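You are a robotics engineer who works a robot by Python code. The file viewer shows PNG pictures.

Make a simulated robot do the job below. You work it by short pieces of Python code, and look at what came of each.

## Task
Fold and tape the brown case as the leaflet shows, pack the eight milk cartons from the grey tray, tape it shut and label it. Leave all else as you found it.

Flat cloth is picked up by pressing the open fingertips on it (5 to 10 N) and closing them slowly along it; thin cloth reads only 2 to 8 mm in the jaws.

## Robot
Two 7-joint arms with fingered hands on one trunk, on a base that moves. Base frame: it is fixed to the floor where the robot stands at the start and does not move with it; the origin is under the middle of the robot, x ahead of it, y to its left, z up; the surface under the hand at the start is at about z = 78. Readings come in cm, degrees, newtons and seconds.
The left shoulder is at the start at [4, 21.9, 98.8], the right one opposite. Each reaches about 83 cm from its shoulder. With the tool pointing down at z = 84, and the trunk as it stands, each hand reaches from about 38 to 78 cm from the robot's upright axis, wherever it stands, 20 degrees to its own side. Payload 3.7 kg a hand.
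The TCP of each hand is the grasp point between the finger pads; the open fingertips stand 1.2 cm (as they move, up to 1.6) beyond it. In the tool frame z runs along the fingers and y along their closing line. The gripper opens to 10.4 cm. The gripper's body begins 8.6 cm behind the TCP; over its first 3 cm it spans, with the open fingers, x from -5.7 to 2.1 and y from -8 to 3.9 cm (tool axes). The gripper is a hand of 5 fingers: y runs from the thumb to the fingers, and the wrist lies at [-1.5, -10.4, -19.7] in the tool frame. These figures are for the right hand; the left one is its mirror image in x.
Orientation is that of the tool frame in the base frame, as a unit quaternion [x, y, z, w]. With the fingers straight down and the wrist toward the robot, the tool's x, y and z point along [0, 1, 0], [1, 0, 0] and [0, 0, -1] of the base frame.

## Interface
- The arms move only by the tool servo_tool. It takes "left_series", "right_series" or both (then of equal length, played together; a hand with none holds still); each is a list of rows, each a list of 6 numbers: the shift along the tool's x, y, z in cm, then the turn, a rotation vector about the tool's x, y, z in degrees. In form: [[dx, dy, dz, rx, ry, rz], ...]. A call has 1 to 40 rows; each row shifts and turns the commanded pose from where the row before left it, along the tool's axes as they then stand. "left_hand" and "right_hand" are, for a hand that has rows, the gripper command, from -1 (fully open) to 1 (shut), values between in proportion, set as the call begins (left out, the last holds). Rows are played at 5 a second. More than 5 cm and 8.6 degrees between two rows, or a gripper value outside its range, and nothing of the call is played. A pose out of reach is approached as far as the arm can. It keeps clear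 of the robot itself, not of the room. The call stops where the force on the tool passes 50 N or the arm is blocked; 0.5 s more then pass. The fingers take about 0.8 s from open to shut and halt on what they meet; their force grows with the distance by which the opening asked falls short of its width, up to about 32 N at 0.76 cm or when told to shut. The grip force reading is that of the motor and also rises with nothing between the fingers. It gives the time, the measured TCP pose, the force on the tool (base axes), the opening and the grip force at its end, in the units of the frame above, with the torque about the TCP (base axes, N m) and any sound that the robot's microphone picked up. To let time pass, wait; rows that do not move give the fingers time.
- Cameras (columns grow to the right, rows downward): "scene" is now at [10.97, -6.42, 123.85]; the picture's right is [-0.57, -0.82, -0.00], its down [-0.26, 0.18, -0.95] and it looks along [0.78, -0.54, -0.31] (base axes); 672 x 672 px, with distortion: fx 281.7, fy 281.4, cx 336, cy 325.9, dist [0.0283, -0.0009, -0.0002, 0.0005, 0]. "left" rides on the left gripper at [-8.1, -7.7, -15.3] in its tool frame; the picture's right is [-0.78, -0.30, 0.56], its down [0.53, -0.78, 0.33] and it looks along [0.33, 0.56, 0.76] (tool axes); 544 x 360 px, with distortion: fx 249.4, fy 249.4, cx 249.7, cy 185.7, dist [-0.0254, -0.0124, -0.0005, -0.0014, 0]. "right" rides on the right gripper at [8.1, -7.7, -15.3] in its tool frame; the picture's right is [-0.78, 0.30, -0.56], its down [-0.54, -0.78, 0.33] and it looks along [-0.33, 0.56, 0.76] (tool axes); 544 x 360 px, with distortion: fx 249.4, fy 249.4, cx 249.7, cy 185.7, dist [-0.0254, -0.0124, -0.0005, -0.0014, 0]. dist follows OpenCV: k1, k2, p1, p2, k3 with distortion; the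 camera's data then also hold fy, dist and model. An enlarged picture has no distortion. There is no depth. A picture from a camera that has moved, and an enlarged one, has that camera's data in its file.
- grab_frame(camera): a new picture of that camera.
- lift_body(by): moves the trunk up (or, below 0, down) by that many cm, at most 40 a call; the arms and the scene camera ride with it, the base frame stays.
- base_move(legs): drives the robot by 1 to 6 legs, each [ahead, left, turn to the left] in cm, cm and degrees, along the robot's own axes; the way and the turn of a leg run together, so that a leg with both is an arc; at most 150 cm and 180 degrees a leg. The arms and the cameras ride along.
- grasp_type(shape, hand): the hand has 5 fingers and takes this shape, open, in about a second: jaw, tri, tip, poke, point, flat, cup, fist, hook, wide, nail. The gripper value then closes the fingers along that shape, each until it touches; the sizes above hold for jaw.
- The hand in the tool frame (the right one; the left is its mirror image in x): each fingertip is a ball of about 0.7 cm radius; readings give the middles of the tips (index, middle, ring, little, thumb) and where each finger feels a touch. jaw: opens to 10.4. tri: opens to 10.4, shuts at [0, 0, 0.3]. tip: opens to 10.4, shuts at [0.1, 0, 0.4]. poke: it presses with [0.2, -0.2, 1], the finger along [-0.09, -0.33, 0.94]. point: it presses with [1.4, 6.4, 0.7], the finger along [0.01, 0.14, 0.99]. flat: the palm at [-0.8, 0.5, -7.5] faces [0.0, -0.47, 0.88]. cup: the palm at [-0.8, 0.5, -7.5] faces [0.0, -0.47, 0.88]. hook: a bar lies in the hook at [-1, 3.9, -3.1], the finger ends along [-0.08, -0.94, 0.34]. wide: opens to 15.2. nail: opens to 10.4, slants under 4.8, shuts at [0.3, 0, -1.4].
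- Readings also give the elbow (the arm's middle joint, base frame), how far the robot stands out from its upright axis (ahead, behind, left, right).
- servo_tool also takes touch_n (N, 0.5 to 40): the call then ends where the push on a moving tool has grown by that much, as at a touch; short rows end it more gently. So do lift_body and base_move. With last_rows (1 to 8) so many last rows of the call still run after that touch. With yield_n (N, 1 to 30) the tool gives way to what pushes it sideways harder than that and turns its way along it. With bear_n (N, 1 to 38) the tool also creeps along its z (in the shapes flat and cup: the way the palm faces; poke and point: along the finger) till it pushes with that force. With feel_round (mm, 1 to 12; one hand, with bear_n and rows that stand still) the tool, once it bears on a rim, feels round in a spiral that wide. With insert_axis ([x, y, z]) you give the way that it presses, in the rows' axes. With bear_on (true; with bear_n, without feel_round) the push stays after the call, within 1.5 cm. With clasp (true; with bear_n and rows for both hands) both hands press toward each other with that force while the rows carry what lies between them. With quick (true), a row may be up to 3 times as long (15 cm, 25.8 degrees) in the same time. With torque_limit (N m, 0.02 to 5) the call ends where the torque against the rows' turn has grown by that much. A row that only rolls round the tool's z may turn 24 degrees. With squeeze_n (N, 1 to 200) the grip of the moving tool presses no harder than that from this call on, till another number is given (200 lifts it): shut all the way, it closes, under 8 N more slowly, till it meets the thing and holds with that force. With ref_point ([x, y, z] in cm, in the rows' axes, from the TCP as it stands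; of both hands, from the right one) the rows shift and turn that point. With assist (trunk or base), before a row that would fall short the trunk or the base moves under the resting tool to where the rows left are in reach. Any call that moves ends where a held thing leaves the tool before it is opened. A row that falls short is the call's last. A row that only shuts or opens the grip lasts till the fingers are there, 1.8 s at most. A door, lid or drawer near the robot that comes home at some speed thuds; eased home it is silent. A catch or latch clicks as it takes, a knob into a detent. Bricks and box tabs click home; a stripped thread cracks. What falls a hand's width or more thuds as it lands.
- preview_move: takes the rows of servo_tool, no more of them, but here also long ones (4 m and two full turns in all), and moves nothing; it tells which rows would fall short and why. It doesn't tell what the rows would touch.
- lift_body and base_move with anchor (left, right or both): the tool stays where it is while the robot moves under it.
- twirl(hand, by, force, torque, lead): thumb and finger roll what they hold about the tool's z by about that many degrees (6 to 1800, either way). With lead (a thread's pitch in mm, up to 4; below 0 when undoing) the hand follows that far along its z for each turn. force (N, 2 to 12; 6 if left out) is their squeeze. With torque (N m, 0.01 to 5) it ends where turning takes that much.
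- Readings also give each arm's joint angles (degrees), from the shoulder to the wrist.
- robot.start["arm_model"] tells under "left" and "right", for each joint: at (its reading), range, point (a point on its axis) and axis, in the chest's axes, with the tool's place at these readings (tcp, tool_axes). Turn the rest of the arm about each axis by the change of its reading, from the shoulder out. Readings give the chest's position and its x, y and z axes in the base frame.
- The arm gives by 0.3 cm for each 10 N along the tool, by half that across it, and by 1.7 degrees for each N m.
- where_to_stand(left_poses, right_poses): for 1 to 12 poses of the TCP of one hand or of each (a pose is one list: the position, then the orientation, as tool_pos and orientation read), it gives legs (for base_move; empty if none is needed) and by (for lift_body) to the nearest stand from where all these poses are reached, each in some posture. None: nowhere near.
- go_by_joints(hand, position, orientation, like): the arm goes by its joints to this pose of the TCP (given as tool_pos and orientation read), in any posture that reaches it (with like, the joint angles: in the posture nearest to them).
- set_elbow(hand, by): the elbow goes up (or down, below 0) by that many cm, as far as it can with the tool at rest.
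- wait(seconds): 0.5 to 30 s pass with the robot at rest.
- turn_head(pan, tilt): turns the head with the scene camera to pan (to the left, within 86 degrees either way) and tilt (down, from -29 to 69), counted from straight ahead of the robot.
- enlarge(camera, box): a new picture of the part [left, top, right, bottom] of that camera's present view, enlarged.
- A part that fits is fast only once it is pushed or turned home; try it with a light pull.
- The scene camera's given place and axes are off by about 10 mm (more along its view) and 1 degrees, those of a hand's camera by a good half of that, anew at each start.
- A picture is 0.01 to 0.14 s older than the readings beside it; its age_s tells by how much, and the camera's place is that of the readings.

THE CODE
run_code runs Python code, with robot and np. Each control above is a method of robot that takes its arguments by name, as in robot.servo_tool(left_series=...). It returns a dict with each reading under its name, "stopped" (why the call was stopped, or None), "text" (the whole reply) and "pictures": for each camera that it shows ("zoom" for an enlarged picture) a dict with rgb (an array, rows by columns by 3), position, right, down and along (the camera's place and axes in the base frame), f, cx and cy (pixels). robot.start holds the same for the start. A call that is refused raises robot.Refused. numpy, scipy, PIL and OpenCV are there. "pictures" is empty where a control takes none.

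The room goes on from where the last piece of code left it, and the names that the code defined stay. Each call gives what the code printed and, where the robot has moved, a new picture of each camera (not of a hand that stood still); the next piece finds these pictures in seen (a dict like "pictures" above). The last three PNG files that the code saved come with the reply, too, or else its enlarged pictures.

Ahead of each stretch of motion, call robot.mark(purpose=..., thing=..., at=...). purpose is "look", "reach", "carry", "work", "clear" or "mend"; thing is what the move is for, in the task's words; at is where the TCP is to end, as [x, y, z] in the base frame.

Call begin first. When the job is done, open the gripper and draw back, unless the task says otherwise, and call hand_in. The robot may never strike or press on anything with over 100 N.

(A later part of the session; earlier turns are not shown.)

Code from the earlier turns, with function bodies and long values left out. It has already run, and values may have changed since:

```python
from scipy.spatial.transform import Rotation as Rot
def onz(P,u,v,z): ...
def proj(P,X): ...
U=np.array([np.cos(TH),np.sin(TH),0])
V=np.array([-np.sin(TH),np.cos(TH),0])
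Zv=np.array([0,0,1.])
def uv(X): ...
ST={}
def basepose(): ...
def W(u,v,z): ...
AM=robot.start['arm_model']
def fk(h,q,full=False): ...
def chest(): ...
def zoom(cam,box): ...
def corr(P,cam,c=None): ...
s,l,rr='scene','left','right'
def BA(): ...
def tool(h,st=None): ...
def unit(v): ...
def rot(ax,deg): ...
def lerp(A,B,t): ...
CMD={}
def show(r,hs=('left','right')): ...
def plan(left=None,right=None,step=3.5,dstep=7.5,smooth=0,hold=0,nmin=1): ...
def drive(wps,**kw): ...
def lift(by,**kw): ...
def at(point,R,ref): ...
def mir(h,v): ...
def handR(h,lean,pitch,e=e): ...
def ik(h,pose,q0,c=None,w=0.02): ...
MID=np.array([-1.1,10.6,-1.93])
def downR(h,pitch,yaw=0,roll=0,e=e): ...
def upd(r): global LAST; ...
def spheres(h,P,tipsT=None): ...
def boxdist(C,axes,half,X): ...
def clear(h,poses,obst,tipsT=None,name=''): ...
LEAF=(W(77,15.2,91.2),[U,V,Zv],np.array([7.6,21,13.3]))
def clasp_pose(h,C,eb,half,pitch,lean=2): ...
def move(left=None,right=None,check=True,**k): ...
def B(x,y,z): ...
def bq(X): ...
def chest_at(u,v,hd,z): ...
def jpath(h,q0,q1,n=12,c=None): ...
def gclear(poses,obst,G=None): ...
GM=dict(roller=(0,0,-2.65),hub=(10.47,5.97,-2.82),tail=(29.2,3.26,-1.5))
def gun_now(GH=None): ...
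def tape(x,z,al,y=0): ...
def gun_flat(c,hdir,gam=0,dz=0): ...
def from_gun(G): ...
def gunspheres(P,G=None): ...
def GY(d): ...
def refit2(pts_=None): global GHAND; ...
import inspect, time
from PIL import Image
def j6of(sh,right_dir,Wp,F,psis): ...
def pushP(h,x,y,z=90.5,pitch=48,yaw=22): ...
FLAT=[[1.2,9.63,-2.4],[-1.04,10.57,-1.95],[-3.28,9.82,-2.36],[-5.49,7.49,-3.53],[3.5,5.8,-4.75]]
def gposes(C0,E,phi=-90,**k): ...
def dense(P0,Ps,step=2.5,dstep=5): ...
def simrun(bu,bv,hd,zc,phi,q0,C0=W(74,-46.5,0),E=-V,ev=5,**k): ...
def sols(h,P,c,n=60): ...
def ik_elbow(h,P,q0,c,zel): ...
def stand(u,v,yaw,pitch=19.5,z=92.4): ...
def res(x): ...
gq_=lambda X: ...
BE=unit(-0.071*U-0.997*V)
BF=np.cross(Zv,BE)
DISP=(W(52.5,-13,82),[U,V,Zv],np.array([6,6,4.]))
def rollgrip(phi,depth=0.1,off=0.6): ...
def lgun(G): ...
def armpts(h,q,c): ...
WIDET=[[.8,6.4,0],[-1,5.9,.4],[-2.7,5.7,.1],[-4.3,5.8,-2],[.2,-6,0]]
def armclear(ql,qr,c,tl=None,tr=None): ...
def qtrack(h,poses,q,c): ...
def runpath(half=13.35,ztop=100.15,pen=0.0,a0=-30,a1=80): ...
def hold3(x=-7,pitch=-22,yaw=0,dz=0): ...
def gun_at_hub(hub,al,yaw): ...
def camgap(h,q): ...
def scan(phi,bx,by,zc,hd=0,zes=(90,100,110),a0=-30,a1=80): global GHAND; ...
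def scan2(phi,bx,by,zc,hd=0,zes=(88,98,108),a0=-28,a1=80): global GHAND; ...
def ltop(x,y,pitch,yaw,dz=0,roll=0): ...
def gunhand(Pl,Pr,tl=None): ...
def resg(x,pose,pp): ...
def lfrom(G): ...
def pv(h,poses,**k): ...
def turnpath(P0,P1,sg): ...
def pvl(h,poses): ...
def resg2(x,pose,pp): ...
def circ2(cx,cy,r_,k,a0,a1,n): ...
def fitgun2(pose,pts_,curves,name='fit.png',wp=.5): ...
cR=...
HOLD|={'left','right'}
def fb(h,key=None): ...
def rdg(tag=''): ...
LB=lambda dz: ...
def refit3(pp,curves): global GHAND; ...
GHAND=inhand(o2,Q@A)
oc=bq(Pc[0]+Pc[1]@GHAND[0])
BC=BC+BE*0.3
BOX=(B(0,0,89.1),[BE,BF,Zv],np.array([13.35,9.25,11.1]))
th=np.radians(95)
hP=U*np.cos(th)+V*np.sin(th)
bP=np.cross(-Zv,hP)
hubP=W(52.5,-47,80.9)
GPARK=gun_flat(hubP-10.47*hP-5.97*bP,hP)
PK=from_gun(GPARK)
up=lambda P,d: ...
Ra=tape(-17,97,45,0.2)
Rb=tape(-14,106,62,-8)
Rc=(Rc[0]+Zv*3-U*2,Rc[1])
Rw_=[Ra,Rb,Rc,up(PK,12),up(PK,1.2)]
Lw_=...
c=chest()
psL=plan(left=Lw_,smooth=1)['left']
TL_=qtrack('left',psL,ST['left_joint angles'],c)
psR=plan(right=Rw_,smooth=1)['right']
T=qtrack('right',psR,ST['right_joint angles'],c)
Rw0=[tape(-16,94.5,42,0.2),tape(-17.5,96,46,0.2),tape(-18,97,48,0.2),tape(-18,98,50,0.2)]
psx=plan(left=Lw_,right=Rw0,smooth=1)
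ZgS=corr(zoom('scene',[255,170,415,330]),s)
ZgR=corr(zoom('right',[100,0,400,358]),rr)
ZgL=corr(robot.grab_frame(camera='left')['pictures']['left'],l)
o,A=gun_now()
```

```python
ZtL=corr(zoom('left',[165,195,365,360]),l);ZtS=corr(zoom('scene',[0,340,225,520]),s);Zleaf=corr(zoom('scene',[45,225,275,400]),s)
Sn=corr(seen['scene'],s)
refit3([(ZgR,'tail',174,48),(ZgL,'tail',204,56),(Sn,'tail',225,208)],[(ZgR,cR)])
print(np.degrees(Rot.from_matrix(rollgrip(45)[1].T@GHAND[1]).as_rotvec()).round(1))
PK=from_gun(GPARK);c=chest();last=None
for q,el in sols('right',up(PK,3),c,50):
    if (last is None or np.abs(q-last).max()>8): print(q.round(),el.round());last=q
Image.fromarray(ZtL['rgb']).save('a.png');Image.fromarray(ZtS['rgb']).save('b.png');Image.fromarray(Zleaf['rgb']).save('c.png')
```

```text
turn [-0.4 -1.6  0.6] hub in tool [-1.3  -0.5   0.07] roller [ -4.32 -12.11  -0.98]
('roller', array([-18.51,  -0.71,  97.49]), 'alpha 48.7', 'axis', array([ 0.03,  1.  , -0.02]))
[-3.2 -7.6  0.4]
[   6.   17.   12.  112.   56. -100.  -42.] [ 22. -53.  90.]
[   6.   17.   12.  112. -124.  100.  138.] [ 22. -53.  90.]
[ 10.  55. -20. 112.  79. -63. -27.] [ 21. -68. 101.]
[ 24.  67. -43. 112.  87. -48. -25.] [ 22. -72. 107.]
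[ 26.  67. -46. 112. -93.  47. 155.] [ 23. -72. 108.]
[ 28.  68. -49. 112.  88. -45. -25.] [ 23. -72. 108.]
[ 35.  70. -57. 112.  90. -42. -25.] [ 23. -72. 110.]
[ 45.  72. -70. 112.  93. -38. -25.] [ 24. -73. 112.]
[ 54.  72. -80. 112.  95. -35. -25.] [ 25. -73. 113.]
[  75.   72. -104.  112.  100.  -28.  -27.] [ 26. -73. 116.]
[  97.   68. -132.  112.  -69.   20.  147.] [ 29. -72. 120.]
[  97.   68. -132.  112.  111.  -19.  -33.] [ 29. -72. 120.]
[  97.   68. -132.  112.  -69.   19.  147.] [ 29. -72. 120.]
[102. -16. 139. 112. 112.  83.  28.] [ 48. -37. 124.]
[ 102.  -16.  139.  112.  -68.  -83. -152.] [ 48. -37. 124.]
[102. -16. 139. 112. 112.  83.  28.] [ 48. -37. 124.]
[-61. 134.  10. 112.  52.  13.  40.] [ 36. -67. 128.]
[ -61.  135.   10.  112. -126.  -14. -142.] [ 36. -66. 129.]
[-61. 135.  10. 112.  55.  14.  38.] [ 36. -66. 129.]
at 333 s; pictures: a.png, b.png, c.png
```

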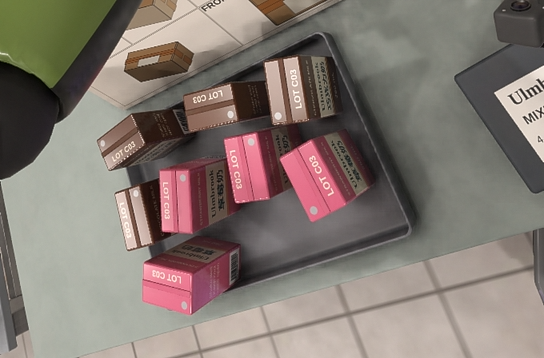

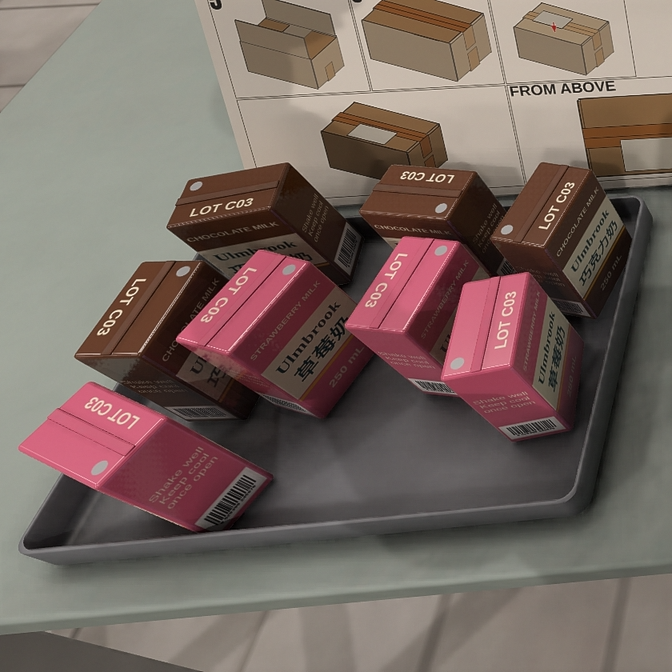

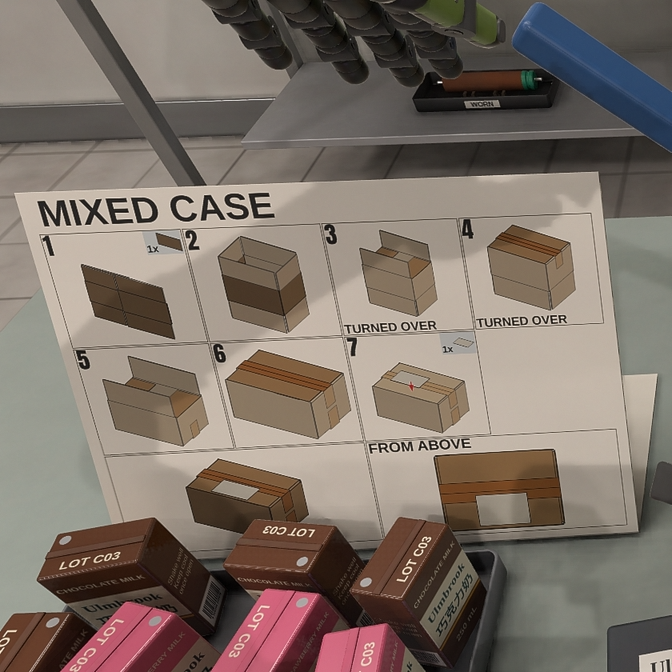

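```python
qa=np.array(ST['right_joint angles']);off=tool('right')[0]-jpath('right',qa,qa,2)[0][0]
Pk1=up(PK,8);Pk1=(Pk1[0]-U*1.0,Pk1[1])
q2,er=ik('right',Pk1,[15,60,-25,115,80,-60,-27]);print(q2.round(),er)
for qm in([35,15,-40,105,76,20,-70],[30,20,-35,112,76,10,-65],[35,12,-35,112,76,15,-65],[32,15,-30,118,76,10,-62]):
    JP=jpath('right',qa,qm,5)[1:]+jpath('right',qm,q2,9)[1:]
    JP=[(p+off*(1-i/len(JP)),R) for i,(p,R) in enumerate(JP)];JP[-1]=Pk1
    print(qm);print(np.array([uv(P[0]) for P in JP]).round().T);gclear(JP,[BOX,DISP]);clear('right',JP,[BOX,DISP],WIDET);print([gunhand(tool('left'),P,FLAT) for P in JP])
    T=qtrack('right',dense(tool('right'),JP+[up(PK,0)]),qa,c);print(T[-1][0].round(),max(e for _,e in T),[int(q[4]) for q,_ in T][::2]);pvl('right',JP+[PK])
```

```text
[ 14.  63. -22. 118.  85. -61. -20.] 0.0011128994281971107
[35, 15, -40, 105, 76, 20, -70]
[[ 74.  74.  72.  71.  71.  70.  69.  67.  63.  60.  56.  51.]
 [-22. -22. -23. -24. -25. -26. -28. -31. -34. -38. -42. -46.]
 [112. 115. 118. 120. 116. 111. 106. 101.  97.  94.  91.  89.]]
gun [[ 2.5  2.8  5.2  8.2  4.2 -0.3 -4.7 -3.7 -4.6 -1.5  2.5  7.1]
 [20.8 23.4 26.  28.5 26.2 23.6 19.8 15.8 11.4  8.1  7.1  9.4]]
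 right [[ 4.3  4.9  5.9  7.6  6.9  4.8 -0.1 -0.6 -0.  -1.4  1.7  5.5]
 [11.  14.2 17.5 20.  18.5 18.7 20.1 19.  18.9 16.9 17.8 21. ]]
[5.4, 4.5, 3.8, 2.4, 2.2, 6.4, 12.0, 18.2, 24.5, 30.8, 37.0, 42.8]
[  81.   68. -118.  109.  106.  -20.  -33.] 0.01014774561870184 [75, 78, 81, 85, 90, 100, 108, 114, 119, 119, 113, 108, 103, 102, 106]
13 every row is in reach
[30, 20, -35, 112, 76, 10, -65]
[[ 74.  73.  71.  68.  68.  68.  66.  64.  62.  58.  55.  51.]
 [-22. -23. -25. -25. -26. -27. -29. -32. -35. -38. -42. -46.]
 [112. 114. 117. 119. 114. 110. 105. 101.  97.  93.  91.  89.]]
gun [[ 1.9  1.7  4.3  7.1  2.9 -1.4 -4.2 -3.1 -3.  -0.2  3.2  7.1]
 [20.6 23.  25.3 27.5 25.3 21.8 18.2 14.4 10.9  7.8  7.1  9.4]]
 right [[ 3.8  4.8  6.9  9.2  8.1  3.3 -0.7  1.8 -0.5 -0.2  2.4  5.5]
 [11.4 15.3 17.9 20.2 19.7 20.2 19.6 18.8 18.  16.6 17.9 21. ]]
[5.2, 4.0, 2.1, 1.1, 3.8, 9.2, 14.7, 20.4, 26.2, 32.0, 37.6, 42.8]
[  86.   67. -124.  109.  110.  -18.  -35.] 0.011182455450794238 [76, 81, 85, 90, 98, 107, 114, 119, 122, 120, 113, 107, 104, 107]
13 every row is in reach
[35, 12, -35, 112, 76, 15, -65]
[[ 74.  72.  70.  67.  67.  68.  67.  65.  63.  59.  55.  51.]
 [-21. -22. -23. -24. -24. -25. -27. -30. -33. -37. -41. -46.]
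 [114. 118. 123. 127. 122. 116. 110. 104.  99.  95.  91.  89.]]
gun [[ 3.5  6.  10.  14.1  9.3  4.1 -1.3 -2.7 -2.6 -1.   2.7  7.1]
 [21.5 24.9 28.4 31.8 28.4 25.3 21.5 17.5 13.4  9.4  7.2  9.4]]
 right [[ 5.2  6.4  8.8 11.9 10.4  9.5  3.8  0.7  2.3 -0.8  2.   5.5]
 [12.1 16.4 20.5 24.5 23.  21.9 21.9 19.2 19.2 17.  17.5 21. ]]
[4.9, 4.5, 4.4, 3.1, 0.9, 2.8, 8.8, 15.6, 22.5, 29.5, 36.4, 42.8]
[  81.   68. -118.  109.  106.  -21.  -32.] 0.010006872296347122 [75, 78, 80, 83, 86, 90, 96, 104, 111, 116, 119, 119, 112, 107, 103, 102, 106]
13 every row is in reach
[32, 15, -30, 118, 76, 10, -62]
[[ 74.  72.  68.  64.  65.  66.  65.  64.  61.  59.  55.  51.]
 [-22. -24. -25. -26. -26. -26. -28. -30. -33. -37. -41. -46.]
 [114. 119. 124. 128. 122. 117. 111. 105. 100.  95.  92.  89.]]
gun [[ 3.   6.  10.6 15.1 10.4  5.1 -0.4 -1.4 -2.  -0.2  3.1  7.1]
 [21.8 25.6 29.4 33.1 29.5 26.2 22.  18.  13.9  9.7  7.4  9.4]]
 right [[ 5.   6.9  9.9 13.6 12.3 10.3  4.6  2.1  2.8 -0.1  2.3  5.5]
 [12.7 17.6 22.4 26.8 24.6 23.6 22.6 19.8 19.8 17.2 17.7 21. ]]
[5.3, 4.8, 5.2, 1.1, 2.8, 5.0, 9.6, 16.1, 23.0, 29.8, 36.5, 42.8]
[  84.   68. -122.  109.  108.  -19.  -34.] 0.010299669820815715 [75, 78, 81, 84, 87, 90, 96, 103, 110, 115, 120, 121, 117, 110, 106, 103, 105]
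13 every row is in reach
at 333 s; pictures: scene
```

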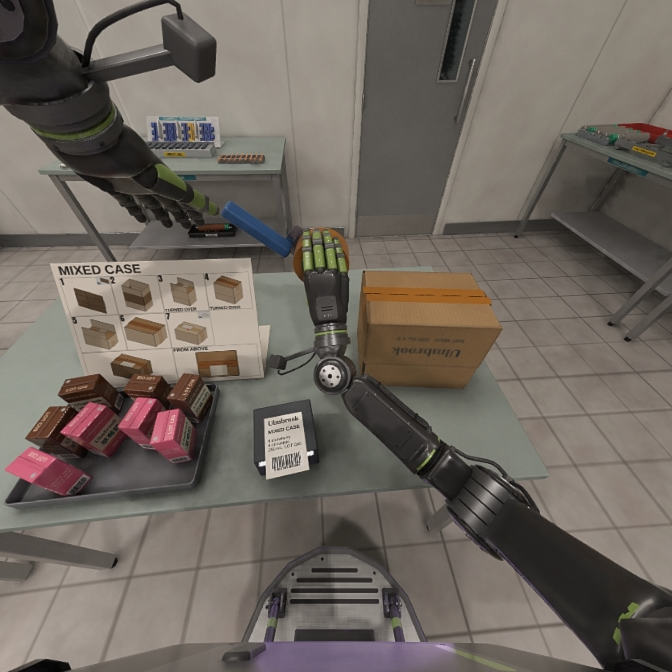

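```python
th=np.radians(80);hP=U*np.cos(th)+V*np.sin(th);bP=np.cross(-Zv,hP);hubP=W(52.8,-51,80.9)
GPARK=gun_flat(hubP-10.47*hP-5.97*bP,hP);PK=from_gun(GPARK);print(uv(GPARK[0]))
Pk1=up(PK,7)
q2,er=ik_elbow('right',Pk1,[15,60,-25,115,80,-60,-27],c,103);print(q2.round(),er)
from scipy.interpolate import CubicSpline
from scipy.optimize import minimize
def qspline(qs,n):
    qs=np.array(qs,float);return CubicSpline(np.linspace(0,1,len(qs)),qs,bc_type='natural')(np.linspace(0,1,n))
def pose_of(h,q,c): p,R=fk(h,q);return (c[0]+c[1]@p,c[1]@R)
Lsp=spheres('left',tool('left'))
def mindist(P,obst,gun=True,tipsT=WIDET,h='right'):
    X,rad=spheres(h,P,tipsT)
    if gun: X2,r2=gunspheres(P);X=np.r_[X,X2];rad=np.r_[rad,r2]
    return [(boxdist(*o,X)-rad).min() for o in obst],X,rad
def cost(x):
    Q=qspline([qa,x[:7],x[7:],q2],16);Ps=[pose_of('right',q,c) for q in Q];pen=0
    for i,P in enumerate(Ps[1:-1]):
        d,X,rad=mindist(P,[BOX,DISP]);dl=(np.linalg.norm(X[:,None]-Lsp[0][None],axis=2)-rad[:,None]-Lsp[1][None]).min()
        pen+=sum(max(0,min(3.5,2.5+i*.5)-e)**2 for e in d)+max(0,4-dl)**2
    L=sum(np.linalg.norm(a[0]-b[0])**2 for a,b in zip(Ps[:-1],Ps[1:]))
    return pen*5+L*0.3+(np.diff(Q,axis=0)**2).sum()*0.03+0.02*((Q[:,4]-np.linspace(qa[4],q2[4],16))**2).sum()
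x0=np.r_[[35,15,-35,112,76,15,-65],[30,50,-25,128,80,-30,-45]]
so=minimize(cost,x0,method='Powell',options=dict(maxfev=2500,xtol=.5));print(so.fun,so.x.round())
Q=qspline([qa,so.x[:7],so.x[7:],q2],16);JP=[pose_of('right',q,c) for q in Q[1:]];JP=[(p+off*(1-i/len(JP)),R) for i,(p,R) in enumerate(JP)];JP[-1]=Pk1
print(np.array([uv(P[0]) for P in JP]).round().T);gclear(JP,[BOX,DISP]);clear('right',JP,[BOX,DISP],WIDET);print([gunhand(tool('left'),P,FLAT) for P in JP])
T=qtrack('right',dense(tool('right'),JP+[PK]),qa,c)
for q,e_ in T[::3]+[T[-1]]: print(q.round(),round(e_,1))
pvl('right',JP+[PK])
```

```text
[ 45.1  -60.27  80.9 ]
[  3.  59.  -8. 117.  76. -61. -11.] 0.00013382417116804783
127.28017834392598 [ 28.  21. -30. 111.  74.   6. -51.  13.  55. -11. 135.  75. -38. -38.]
[[ 74.  74.  73.  71.  69.  67.  64.  61.  58.  56.  55.  55.  54.  53.  52.]
 [-21. -23. -24. -26. -28. -29. -31. -33. -35. -37. -39. -42. -45. -47. -50.]
 [112. 114. 116. 118. 118. 117. 116. 113. 109. 106. 102.  99.  95.  92.  88.]]
gun [[ 3.2  2.7  3.2  4.3  5.2  5.3  4.6  3.4  3.2  4.8  4.3  3.4  3.6  4.2  5.5]
 [20.2 22.1 23.8 25.3 26.6 27.9 27.4 25.4 20.6 15.6 12.3 10.8 10.4 11.1 12.6]]
 right [[ 4.1  4.3  5.4  6.7  8.5 10.6  9.2  7.9  7.7  8.6  7.3  4.9  3.5  3.   3.3]
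 [10.9 14.1 17.4 20.4 22.2 24.1 25.9 27.1 26.8 25.2 22.9 22.  22.2 23.5 25.7]]
[5.5, 5.4, 4.6, 4.4, 4.8, 6.0, 9.2, 14.3, 20.4, 26.3, 31.0, 34.5, 37.5, 40.4, 43.6]
[ 33.   6. -48.  89.  76.  40. -70.] 0.0
[ 36.  19. -45. 103.  84.  28. -61.] 0.0
[ 35.  36. -41. 115.  93.  15. -60.] 0.0
[ 38.  54. -46. 124. 107.  10. -67.] 0.0
[ 51.  69. -61. 130. 121.   8. -76.] 0.0
[  87.   77. -101.  134.  147.    6.  -97.] 0.0
[ 128.   74. -147.  134.  164.    5. -106.] 0.5
[ 121.   73. -147.  127.  164.    2. -101.] 3.3
[ 111.   80. -132.  126.   82.  -20.   -9.] 0.0
[ 107.   79. -132.  120.   89.  -23.   -6.] 0.0
[  96.   74. -132.  113.   89.  -16.   -5.] 0.0
[  92.   71. -132.  110.   88.  -12.   -5.] 0.0
16 every row is in reach
at 333 s; pictures: scene
```

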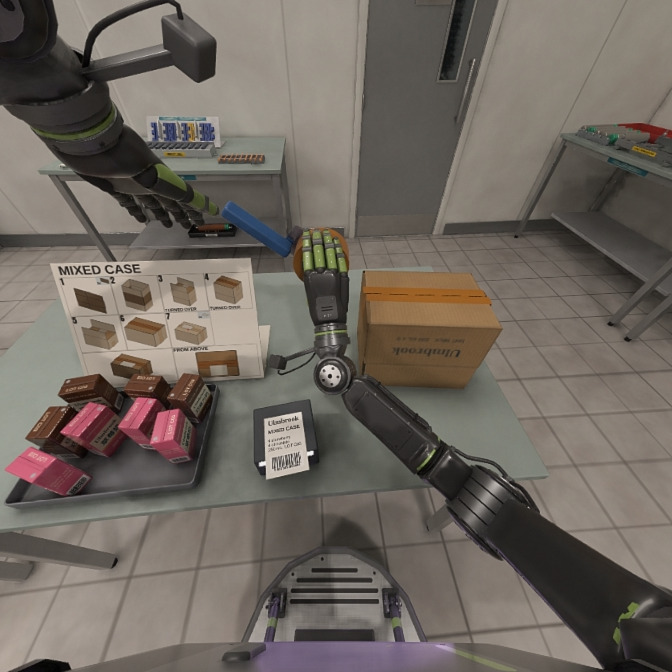

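```python
def _rod(a,t):
    c_,s_=np.cos(t),np.sin(t);x,y,z=a;C_=1-c_
    return np.array([[c_+x*x*C_,x*y*C_-z*s_,x*z*C_+y*s_],[y*x*C_+z*s_,c_+y*y*C_,y*z*C_-x*s_],[z*x*C_-y*s_,z*y*C_+x*s_,c_+z*z*C_]])
def fkj(h,q):
    m=AM[h];R=np.eye(3);t=np.zeros(3);ps=np.empty((7,3));ax=np.empty((7,3));dq=np.radians(q-m['q0'])
    for i in range(7):
        Pi=m['P'][i];ps[i]=R@Pi+t;ax[i]=R@m['A'][i];Ri=_rod(m['A'][i],dq[i]);t=R@(Pi-Ri@Pi)+t;R=R@Ri
    p=R@np.asarray(m['tcp'])+t
    return p,R@m['R0'],np.r_[np.cross(ax,p-ps).T,ax.T*25.]
def ftrack(h,poses,q,c,it=3):
    q=np.array(q,float);rg=AM[h]['rg'];Qs=[];Es=[]
    for P in poses:
        pt=c[1].T@(P[0]-c[0]);Rt=c[1].T@P[1]
        for k in range(it+1):
            p,R,J=fkj(h,q);D=Rt@R.T;e_=np.r_[pt-p,12.5*np.array([D[2,1]-D[1,2],D[0,2]-D[2,0],D[1,0]-D[0,1]])]
            if k==it: break
            w=np.ones(7)
            for _ in range(2):
                Jw=J*w;d=np.degrees(w*(Jw.T@np.linalg.solve(Jw@Jw.T+0.15*np.eye(6),e_)));bad=((q+d>rg[:,1])&(d>0))|((q+d<rg[:,0])&(d<0))
                if not bad.any(): break
                w=np.where(bad,0.02,w)
            q=np.clip(q+d,rg[:,0],rg[:,1])
        Qs.append(q.copy());Es.append(np.linalg.norm(e_))
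    return np.array(Qs),np.array(Es)
from scipy.spatial.transform import RotationSpline
def pspline(Ps,n):
    t=np.linspace(0,1,len(Ps));tt=np.linspace(0,1,n+1)[1:]
    p=CubicSpline(t,np.array([P[0] for P in Ps]),bc_type='natural')(tt);R=RotationSpline(t,Rot.from_matrix(np.array([P[1] for P in Ps])))(tt).as_matrix()
    return list(zip(p,R))
def optpath(h,P0,P1,q0,c,obst,vias,n=20,tail=(),gun=False,tipsT=None,other=None,margin=3.,j6end=40,sign=None,maxfev=1500,extra=None):
    def build(x): return pspline([P0]+[(v[0]+x[6*i:6*i+3],Rot.from_rotvec(np.radians(x[6*i+3:6*i+6]*2.5)).as_matrix()@v[1]) for i,v in enumerate(vias)]+[P1],n)
    d0=mindist(P0,obst,gun,tipsT,h)[0];d1=mindist(P1,obst,gun,tipsT,h)[0]
    def cst(x):
        Ps=build(x);Q,E=ftrack(h,Ps+list(tail),q0,c,2);pen=0
        for i,P in enumerate(Ps[:-1]):
            d,X,rad=mindist(P,obst,gun,tipsT,h)
            pen+=sum(max(0,min(margin,a+.5*(i+1),b+.5*(n-1-i))-e_)**2 for e_,a,b in zip(d,d0,d1))
            if other is not None: pen+=max(0,4-(np.linalg.norm(X[:,None]-other[0][None],axis=2)-rad[:,None]-other[1][None]).min())**2
        dQ=np.diff(np.r_[[q0],Q],axis=0);pp=np.array([P0[0]]+[P[0] for P in Ps])
        j6=Q[n-1:,5]*(sign if sign else np.sign(Q[-1,5]))
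        return pen*5+(np.diff(pp,axis=0)**2).sum()*.4+(dQ**2).sum()*.03+(E**2).sum()*5+0.15*max(0,j6end-j6.min())**2+(extra(Q) if extra else 0)
    so=minimize(cst,np.zeros(6*len(vias)),method='L-BFGS-B',options=dict(maxfun=maxfev,eps=0.05))
    Ps=build(so.x);Q,E=ftrack(h,Ps+list(tail),q0,c)
    print('cost',round(so.fun,1),'maxstep',np.abs(np.diff(np.r_[[q0],Q],axis=0)).max().round(),'err',E.max().round(2));print(np.array([uv(P[0]) for P in Ps]).round().T.astype(int))
    for q in list(Q[::4])+[Q[-1]]: print('  ',q.round())
    print('clear',np.array([mindist(P,obst,gun,tipsT,h)[0] for P in Ps]).min(0).round(1))
    return Ps
t0=time.time()
JP2=optpath('right',tool('right'),Pk1,qa,c,[BOX,DISP],[JP[4],JP[9]],tail=[up(PK,3),PK],gun=True,tipsT=WIDET,other=Lsp,sign=-1,maxfev=900)
print(time.time()-t0);pvl('right',JP2+[PK])
```

```text
cost 2586.7 maxstep 206.0 err 10.54
[[ 74  74  73  72  71  70  69  67  65  63  61  59  57  56  55  54  53  53  53  52]
 [-22 -23 -24 -25 -26 -27 -28 -29 -30 -32 -33 -35 -36 -38 -40 -42 -44 -46 -48 -50]
 [111 113 115 117 118 118 118 117 116 114 112 109 107 104 101  99  96  93  91  88]]
   [ 32.   6. -47.  91.  78.  38. -74.]
   [ 35.  21. -43. 105.  86.  25. -62.]
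   [ 34.  46. -40. 121. 101.   6. -64.]
   [  96.   77. -110.  134.  147.    5.  -96.]
   [ 120.   76. -147.  128.  164.    4.  -98.]
   [ 109.   71. -147.  114.   86.   -9.    1.]
   [ 103.   67. -147.  110.   91.   -5.   -4.]
clear [ 2.  10.4]
32.49540042877197
21 every row is in reach
at 333 s; pictures: scene
```

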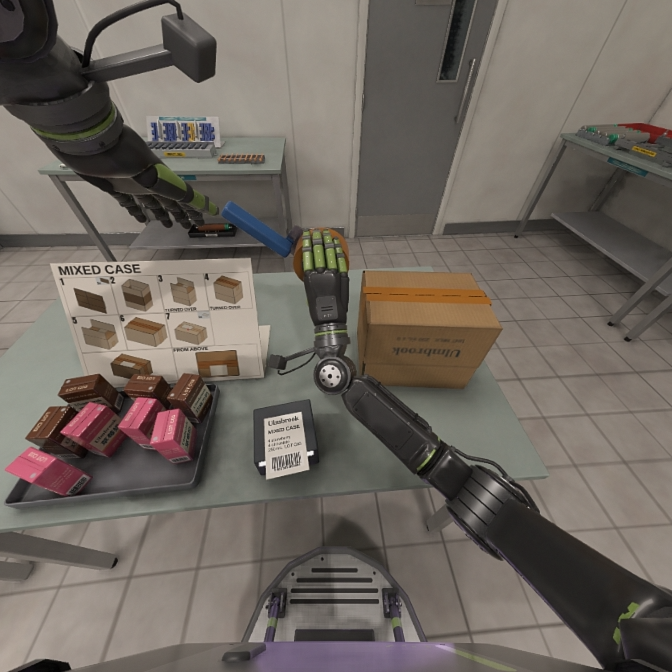

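```python
def optpath(h,P0,P1,q0,c,obst,vias,n=20,tail=(),gun=False,tipsT=None,other=None,margin=3.,j6end=40,sign=None,gens=25,pop=30,sig=5.,extra=None,seed=0):
    def build(x): return pspline([P0]+[(v[0]+x[6*i:6*i+3],Rot.from_rotvec(np.radians(x[6*i+3:6*i+6]*2.5)).as_matrix()@v[1]) for i,v in enumerate(vias)]+[P1],n)
    d0=mindist(P0,obst,gun,tipsT,h)[0];d1=mindist(P1,obst,gun,tipsT,h)[0]
    def cst(x):
        Ps=build(x);Q,E=ftrack(h,Ps+list(tail),q0,c,2);pen=0
        for i,P in enumerate(Ps[:-1]):
            d,X,rad=mindist(P,obst,gun,tipsT,h)
            pen+=sum(max(0,min(margin,a+.5*(i+1),b+.5*(n-1-i))-e_)**2 for e_,a,b in zip(d,d0,d1))
            if other is not None: pen+=max(0,4-(np.linalg.norm(X[:,None]-other[0][None],axis=2)-rad[:,None]-other[1][None]).min())**2
        dQ=np.diff(np.r_[[q0],Q],axis=0);pp=np.array([P0[0]]+[P[0] for P in Ps])
        j6=Q[n-1:,5]*(sign if sign else np.sign(Q[-1,5]))
        return pen*5+(np.diff(pp,axis=0)**2).sum()*.4+(dQ**2).sum()*.03+(E**2).sum()*5+0.15*max(0,j6end-j6.min())**2+(extra(Q) if extra else 0)
    rs=np.random.RandomState(seed);mu=np.zeros(6*len(vias));sg=np.full(len(mu),sig);best=(cst(mu),mu.copy())
    for g in range(gens):
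        X=mu+rs.randn(pop,len(mu))*sg;f=np.array([cst(x) for x in X]);i=np.argsort(f)
        if f[i[0]]<best[0]: best=(f[i[0]],X[i[0]].copy())
        el=np.r_[X[i[:pop//5]],[best[1]]];sg=.6*sg+.4*np.sqrt(((el-mu)**2).mean(0));mu=el.mean(0)
    Ps=build(best[1]);Q,E=ftrack(h,Ps+list(tail),q0,c)
    print('cost',round(best[0],1),'maxstep',np.abs(np.diff(np.r_[[q0],Q],axis=0)).max().round(),'err',E.max().round(2));print(np.array([uv(P[0]) for P in Ps]).round().T.astype(int))
    for q in list(Q[::3])+[Q[-1]]: print('  ',q.round())
    print('clear',np.array([mindist(P,obst,gun,tipsT,h)[0] for P in Ps]).min(0).round(1))
    return Ps
t0=time.time()
JP2=optpath('right',tool('right'),Pk1,qa,c,[BOX,DISP],[JP[4],JP[9]],tail=[up(PK,3),PK],gun=True,tipsT=WIDET,other=Lsp,sign=-1,gens=30,pop=30)
print(time.time()-t0);pvl('right',JP2+[PK])
```

```text
cost 126.6 maxstep 9.0 err 0.0
[[ 73  72  71  69  68  67  65  64  62  61  59  58  56  55  55  54  54  53  53  52]
 [-22 -23 -24 -25 -26 -28 -29 -29 -30 -31 -33 -34 -35 -37 -39 -41 -43 -45 -47 -50]
 [111 113 115 116 117 118 118 117 116 115 113 111 109 106 104 101  98  95  91  88]]
   [ 30.   6. -47.  93.  78.  40. -72.]
   [ 28.  16. -43. 108.  87.  32. -60.]
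   [ 27.  30. -39. 119.  91.  24. -48.]
   [ 30.  55. -39. 127.  83.   9. -37.]
   [ 31.  72. -36. 135.  76. -12. -32.]
   [ 25.  79. -34. 136.  70. -25. -15.]
   [ 22.  79. -38. 124.  80. -36.  -7.]
   [ 18.  70. -44. 110.  79. -36. -12.]
   [ 18.  70. -44. 110.  79. -36. -12.]
clear [ 2.6 10.5]
45.0857629776001
21 every row is in reach
at 333 s; pictures: scene
```

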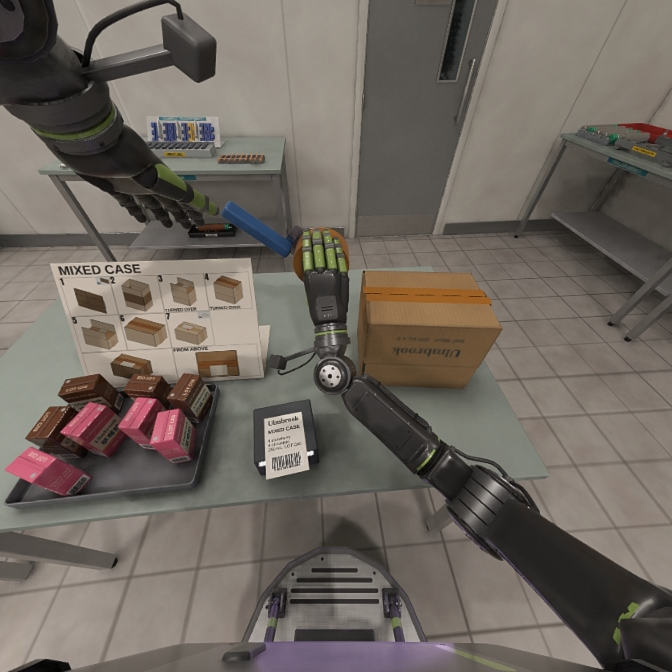

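```python
robot.mark(purpose='carry',thing='tape gun: lay it down in front of the case',at=[float(x) for x in PK[0]])
r=move(right=JP2+[up(PK,2.5)],step=3.2,dstep=6)
ZgS=corr(zoom('scene',[340,340,560,500]),s);ZgR=corr(zoom('right',[100,0,400,358]),rr);ZgL=corr(robot.grab_frame(camera='left')['pictures']['left'],l)
o,A=gun_now()
for P in(ZgS,ZgR,ZgL): print([(k,proj(P,o+A@np.array(GM[k]))[0].round()) for k in GM])
```

```text
stopped: None t 339.9
right uv [ 52.68 -49.44  83.18] F [ 0.4  -0.15 -3.7 ] T [-0.02  0.01 -0.01] gap 9.73 grip 32.0 q [12.1, 68.2, -32.5, 113.5, 76.3, -42.2, -9.2]
  | right_touch: [[0.71, 5.09, -1.35], [-1.07, 5.21, 0.43], [-2.65, 5.08, 0.06], [-4.14, 4.41, -1.99], [0.2, -5.1, -1.93]]
  | right joints allow a turn about the tool's z of: [100.0, -180.0]
   right 30 rows; off target [ 0.22  0.24 -0.49] 0.68
[('roller', array([586., 423.])), ('hub', array([393., 313.])), ('tail', array([109., 329.]))]
[('roller', array([308., 458.])), ('hub', array([302., 225.])), ('tail', array([182.,  51.]))]
[('roller', array([105., 198.])), ('hub', array([590., 132.])), ('tail', array([513., 181.]))]
at 340 s; pictures: scene, right, 564_zoom.png, 565_zoom.png
```

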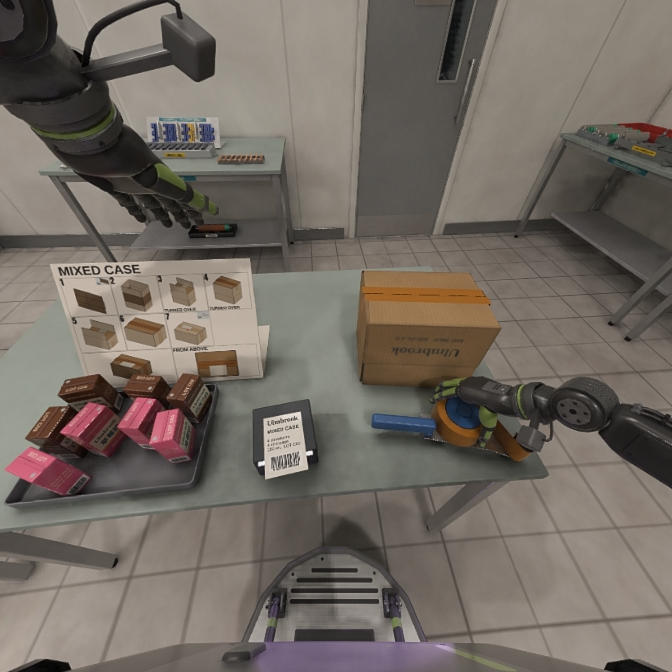

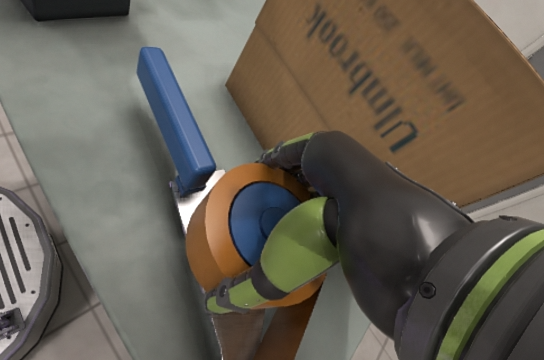

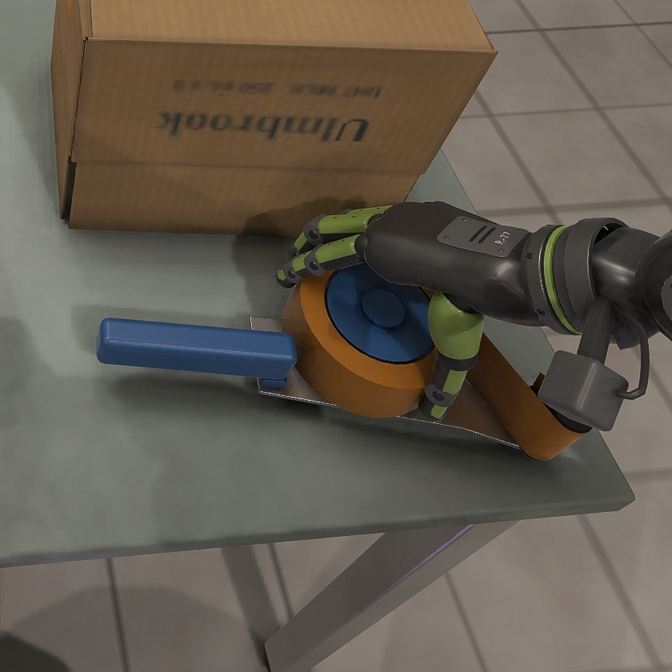

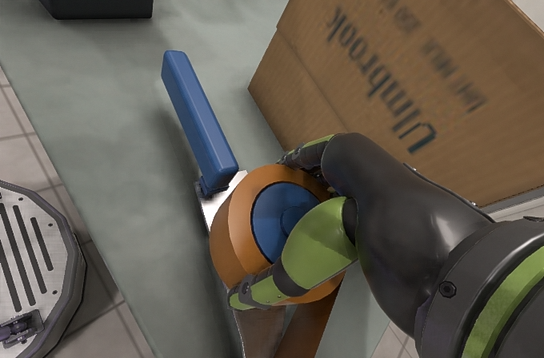

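```python
r=move(right=[up(PK,-0.8)],step=0.5,touch_n=3.5)
o,A=gun_now();print(uv(o),uv(o+A@[10.47,5.97,0]),uv(A[:,2]))
```

```text
stopped: stopped in row 5 (right hand): the force on the tool changed by as much as was asked; the commanded pose now lies on the row's line, as far along as the tool got t 341.4
right uv [ 52.61 -49.03  81.84] F [-0.15 -0.4  -2.7 ] T [-0.13  0.12 -0.02] gap 9.73 grip 31.6 q [11.6, 66.6, -33.5, 112.1, 74.8, -41.6, -9.8]
  | right_touch: [[0.68, 5.18, -1.31], [-1.15, 5.19, 0.43], [-2.64, 5.14, 0.13], [-4.12, 4.41, -2.04], [0.24, -4.97, -2.04]]
  | right joints allow a turn about the tool's z of: [100.0, -180.0]
  | stopped in row 5 (right hand): the force on the tool changed by as much as was asked; the commanded pose now lies on the row's line, as far along as the tool got
   right 7 rows; off target [0.15 0.65 1.47] 0.49
[ 45.17 -59.57  81.52] [ 52.94 -50.35  81.56] [ 0.  0. -1.]
at 341 s; pictures: scene, right
```

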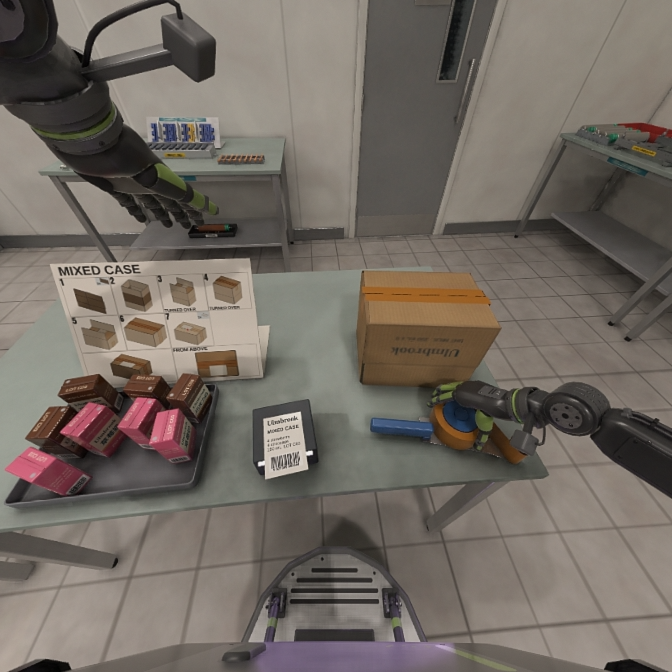

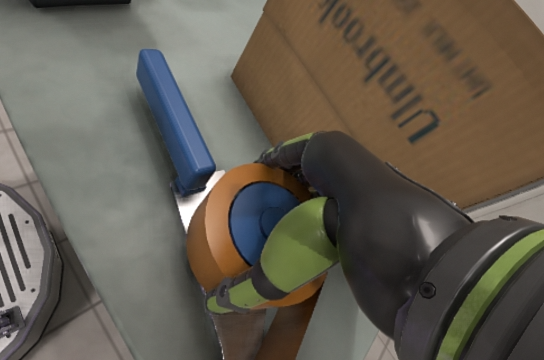

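```python
CMD.clear();o,A=gun_now();dh=unit(A@[10.47,5.97,0]);Q=rot(np.cross(Zv,dh),2.2);Pn=tool('right');P1=(o+Q@(Pn[0]-o)-Zv*0.1,Q@Pn[1]);print(uv(P1[0]-Pn[0]))
r=move(right=[P1],nmin=2,hold=1)
robot.mark(purpose='clear',thing='tape gun: let go',at=[float(x) for x in P1[0]+Zv*9])
r=upd(robot.servo_tool(right_series=[[0]*6],right_hand=-0.8));show(r,['right']);print(ST['right_fingertips'])
```

```text
[ 0.    0.   -0.59]
stopped: None t 342.0
right uv [ 52.61 -49.21  81.61] F [-0.46 -1.64  2.9 ] T [ 0.18 -0.16 -0.03] gap 9.73 grip 32.2 q [12.7, 65.9, -34.1, 111.9, 73.0, -43.6, -8.4]
  | right_touch: [[0.87, 5.0, -1.53], [-1.16, 5.23, 0.49], [-2.64, 5.13, 0.12], [-4.19, 4.39, -1.98], [0.22, -4.95, -1.96]]
  | right joints allow a turn about the tool's z of: [100.0, -180.0]
   right 3 rows; off target [ 0.   -0.18  0.36] 0.93
stopped: None t 345.1
right uv [ 52.53 -49.27  81.66] F [ 0.4  -0.15  0.7 ] T [ 0.01 -0.02 -0.01] gap 13.74 grip 0.1 q [12.7, 66.0, -34.0, 112.0, 72.9, -43.6, -8.2]
  | left_mean force: [-0.03, 0.06, 0.1]
  | right_mean force: [0.27, -0.01, -0.37]
  | right joints allow a turn about the tool's z of: [100.0, -180.0]
[[0.58, 7.47, -0.75], [-1.08, 7.5, -0.63], [-2.84, 7.58, -0.94], [-4.4, 7.08, -3.01], [-0.07, -7.56, -0.78]]
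at 345 s; pictures: scene, right
```

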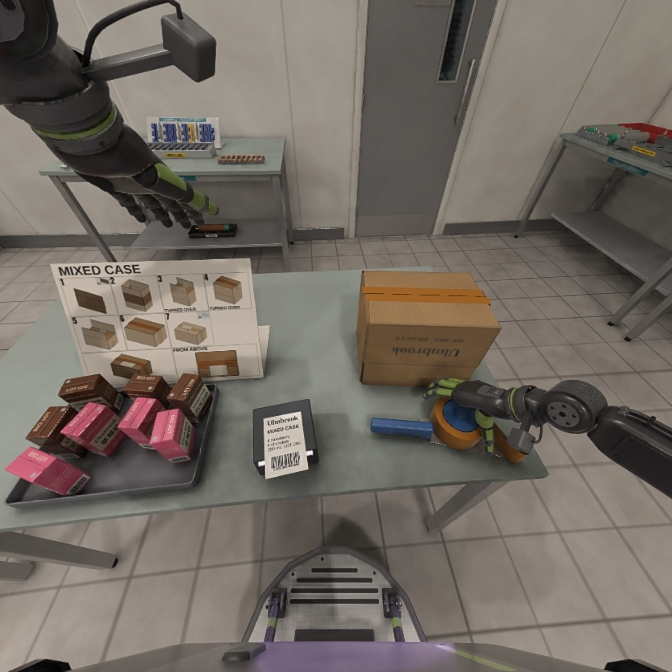

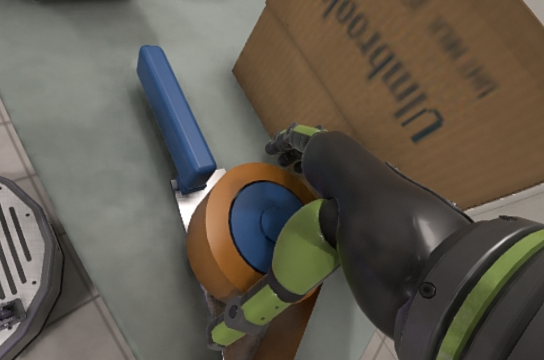

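```python
ZT=100.2;HW=9.25
def corners(): return np.array([[-HW,6.6],[HW,6.6],[HW,-15.6],[-HW,-15.6]])   # (y,z) about the wall's middle, bottom up
def rot2(p,a): a=np.radians(a);return np.array(p)@np.array([[np.cos(a),np.sin(a)],[-np.sin(a),np.cos(a)]])  # a>0: nose up (forward -> up)
def flip_path(C0,C1,E0,E1,a0,da,g,p0,half=12.9,n=10,margin=1.3,lean=2):
    # g: grip point (y,z) in the bottom-up case frame
    L=[];R=[];CC=[];y0=np.arctan2(E0[1],E0[0]);y1=np.arctan2(E1[1],E1[0])
    for t in np.linspace(0,1,n+1):
        a=a0+da*t;C=C0+(C1-C0)*t;C[2]=78-rot2(corners(),a)[:,1].min()+margin
        ee=np.array([np.cos(y0+(y1-y0)*t),np.sin(y0+(y1-y0)*t),0]);ff=np.cross(Zv,ee);gy,gz=rot2(g,a);G=C+ff*gy+Zv*gz
        L.append(clasp_pose('left',G,ee,half,p0+da*t,lean));R.append(clasp_pose('right',G,ee,half,p0+da*t,lean));CC.append(C)
    return L,R,CC
E1=-V
def simflip(bu,bv,zc,sg,C1,C2,g1,g2,p1,p2,verbose=False):
    c=chest_at(bu,bv,-3,zc);res=[]
    L1,R1,_=flip_path(B(0,0,0),C1,BE,E1,0,sg*90,g1,p1,n=14);L2,R2,_=flip_path(C1,C2,E1,E1,sg*90,sg*90,g2,p2,n=14)
    for h,P1,P2 in(('left',L1,L2),('right',R1,R2)):
        q0=np.array(ST[h+'_joint angles']);P0=pose_of(h,q0,c)
        pre=[lerp(P0,P1[0],t) for t in np.linspace(0,1,14)[1:]];mid=[lerp(P1[-1],P2[0],t) for t in np.linspace(0,1,12)[1:]]
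        Q,E=ftrack(h,pre+P1+mid+P2,q0,c);a=len(pre);b=a+len(P1);d=b+len(mid)
        for nm,sl in(('1',slice(a,b)),('2',slice(d,None))):
            res.append('%s%s j6 %d..%d step %d err %.1f'%(h[0],nm,np.abs(Q[sl,5]).min(),np.abs(Q[sl,5]).max(),np.abs(np.diff(Q[sl],axis=0)).max(),E[sl].max()))
        if verbose: print(Q[::4].round())
    print(bu,bv,zc,sg,' | '.join(res))
for zc in(100,106,112,119):
    simflip(19,-39,zc,1,W(71,-47,0),W(72.5,-48,0),(2,0),(0,-2.5),0,-8)
    simflip(19,-39,zc,-1,W(78,-47,0),W(72.5,-48,0),(0,0),(-3,0),90,80)
```

```text
19 -39 100 1 l1 j6 55..91 step 23 err 0.0 | l2 j6 66..100 step 14 err 0.0 | r1 j6 29..113 step 11 err 0.0 | r2 j6 32..113 step 12 err 0.0
19 -39 100 -1 l1 j6 51..94 step 14 err 0.0 | l2 j6 59..97 step 12 err 0.0 | r1 j6 53..114 step 12 err 0.0 | r2 j6 47..113 step 10 err 0.0
19 -39 106 1 l1 j6 53..85 step 24 err 0.0 | l2 j6 58..97 step 13 err 0.0 | r1 j6 20..113 step 12 err 0.0 | r2 j6 25..111 step 9 err 0.0
19 -39 106 -1 l1 j6 45..89 step 15 err 0.0 | l2 j6 54..92 step 13 err 0.0 | r1 j6 43..114 step 13 err 0.0 | r2 j6 44..113 step 10 err 0.0
19 -39 112 1 l1 j6 44..79 step 18 err 0.0 | l2 j6 49..96 step 14 err 0.0 | r1 j6 10..110 step 13 err 0.0 | r2 j6 17..108 step 10 err 0.0
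19 -39 112 -1 l1 j6 34..89 step 14 err 0.0 | l2 j6 45..92 step 13 err 0.0 | r1 j6 32..114 step 14 err 0.0 | r2 j6 41..114 step 11 err 0.0
19 -39 119 1 l1 j6 22..72 step 19 err 0.0 | l2 j6 33..93 step 16 err 0.0 | r1 j6 1..105 step 13 err 0.0 | r2 j6 5..101 step 10 err 0.0
19 -39 119 -1 l1 j6 22..81 step 17 err 0.0 | l2 j6 36..85 step 14 err 0.0 | r1 j6 19..112 step 16 err 0.0 | r2 j6 42..114 step 13 err 0.0
at 345 s; pictures: none, as the robot has not moved
```

```python
CMD.clear();Pn=tool('right');GPARKED=gun_now()
Ra=(Pn[0]+Zv*6,Pn[1])
Rb=(W(54,-48,104),lerp((Pn[0],Pn[1]),(Pn[0],handR('right',2,60,BE)),.6)[1])
ps=plan(right=[Ra,Rb],smooth=1)['right'];Q,E=ftrack('right',ps,ST['right_joint angles'],chest());print(Q[::2].round());clear('right',ps,[BOX])
robot.mark(purpose='clear',thing='tape gun: hand up and away',at=[float(x) for x in Rb[0]])
r=move(right=[Ra,Rb],smooth=1)
robot.mark(purpose='reach',thing='case: end walls, to turn it right side up',at=[float(x) for x in W(66,-58,94)])
drive([(17.5,-39,-2)])
upd(robot.grasp_type(shape='flat',hand='right'))
lift(-11)
print(uv(tool('left')[0]),uv(tool('right')[0]),ST['left_joint angles'],ST['right_joint angles'])
```

```text
[[ 14.  69. -32. 115.  76. -46.  -6.]
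 [ 13.  74. -27. 117.  85. -44.   4.]
 [ 11.  80. -22. 119.  94. -40.  15.]
 [  7.  87. -19. 121. 103. -32.  26.]
 [  6.  97. -20. 124. 114. -21.  34.]]
 right [[2.1 1.9 1.7 1.6 1.7 1.8 1.8 1.8 2.  2.5]]
stopped: None t 347.9
right uv [ 53.94 -47.97 103.68] F [0.25 0.66 0.8 ] T [0.01 0.02 0.03] gap 13.74 grip 0.0 q [8.1, 99.4, -22.2, 125.6, 114.1, -17.7, 42.2]
  | right joints allow a turn about the tool's z of: [170.0, 0.0]
   right 10 rows; off target [-0.06  0.03 -0.32] 0.49
drive None [ 17.44 -38.31  -2.2 ]
lift None [0.05, -42.26, 108.03]
[ 60.19 -20.59 109.9 ] [ 57.71 -64.47  92.67] [122.6, 47.3, -85.5, 107.0, 96.7, -102.9, 68.8] [7.8, 99.3, -21.6, 125.7, 113.4, -17.9, 42.8]
at 353 s; pictures: scene, right, left
```

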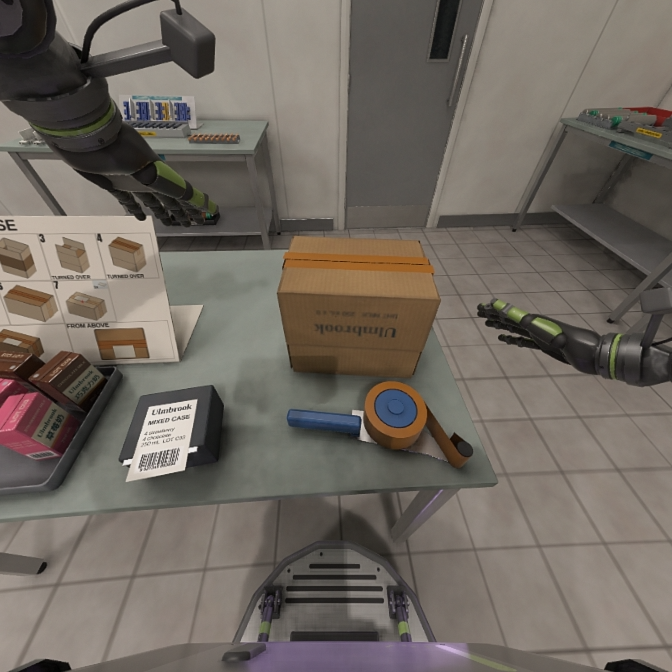

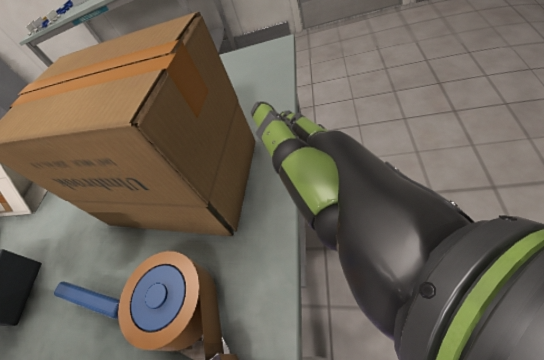

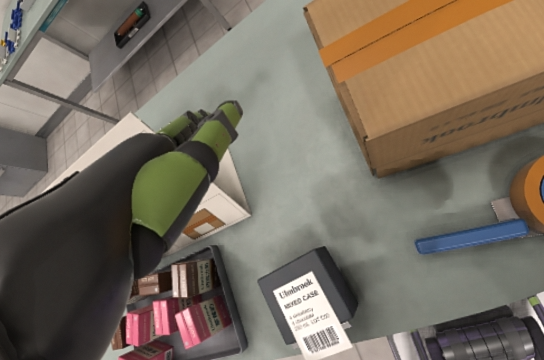

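```python
Zbx=corr(zoom('scene',[265,220,455,390]),s)
c=chest()
def edgefit(P,pts):
    for nm,(u,v,z) in pts.items(): print(nm,bq(onz(P,u,v,z)).round(2))
print(proj(Zbx,np.array([B(-12.5,-9,100.15),B(12.8,-9,100.15),B(-12.9,9.1,100.15),B(12.4,9.1,100.15),B(-12.6,-9.15,78),B(12.8,-9.15,78)])).round())
E2=rot(Zv,6)@(-V);E1=rot(Zv,1)@(-V);C1=W(77,-47,0);C2=W(73,-48.5,0)
L1,R1,CC1=flip_path(B(0,0,0),C1,BE,E1,0,-90,(0,0),90,n=14);L2,R2,CC2=flip_path(C1,C2,E1,E2,-90,-90,(-3,0),80,n=14)
for h,P1,P2 in(('left',L1,L2),('right',R1,R2)):
    q0=np.array(ST[h+'_joint angles']);P0=tool(h)
    pre=[lerp(P0,P1[0],t) for t in np.linspace(0,1,14)[1:]];mid=[lerp(P1[-1],P2[0],t) for t in np.linspace(0,1,12)[1:]]
    Q,E=ftrack(h,pre+P1+mid+P2,q0,c);print(h,E.max().round(1));print(Q[::4].round())
```

```text
[[ 49. 296.]
 [609. 308.]
 [ 95.  97.]
 [533. 106.]
 [ 98. 580.]
 [514. 591.]]
left 0.0
[[120.  49. -85. 110.  96. -97.  74.]
 [108.  60. -84. 124.  81. -69.  96.]
 [ 85.  62. -85. 132.  34. -46. 137.]
 [ 41.  44. -62. 123. -25. -42. 169.]
 [ 61.  44. -65. 126.  17. -57. 160.]
 [ 76.  38. -64. 112.  56. -69. 153.]
 [ 81.  28. -63.  87.  80. -80. 144.]
 [ 80.  22. -64.  71.  86. -82. 138.]
 [ 73.  33. -69. 102.  57. -65. 153.]
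 [ 61.  37. -73. 116.  11. -57. 167.]
 [ 58.  37. -73. 119.  -1. -58. 169.]
 [ 73.  34. -69. 112.  42. -68. 161.]
 [ 79.  27. -65.  92.  72. -77. 152.]
 [ 80.  17. -63.  64.  90. -88. 142.]]
right 15.1
[[  4.  98. -18. 126. 108. -14.  49.]
 [-53.  98.  33. 129.  -5. -10. 167.]
 [-66. 105.  52. 133.  -4. -26. 172.]
 [-66. 116.  61. 135.  -4. -45. 172.]
 [-66. 117.  64. 127.  26. -33. 172.]
 [-53. 128.  53. 112.  82. -28. 148.]
 [-63. 138.  61.  84. 127. -52. 113.]
 [-66. 147.  52.  67. 144. -61. 101.]
 [-56. 138.  39.  98. 123. -18. 110.]
 [-66. 121.  54. 113.  28. -17. 172.]
 [-66. 117.  58. 116.  20. -18. 172.]
 [-43. 144.  21. 106.  68.   4. 167.]
 [-43. 147.  16. 106.  76.   5. 172.]
 [-64. 129.  56. 104.  99. -41. 140.]]
at 353 s; pictures: 581_zoom.png
```

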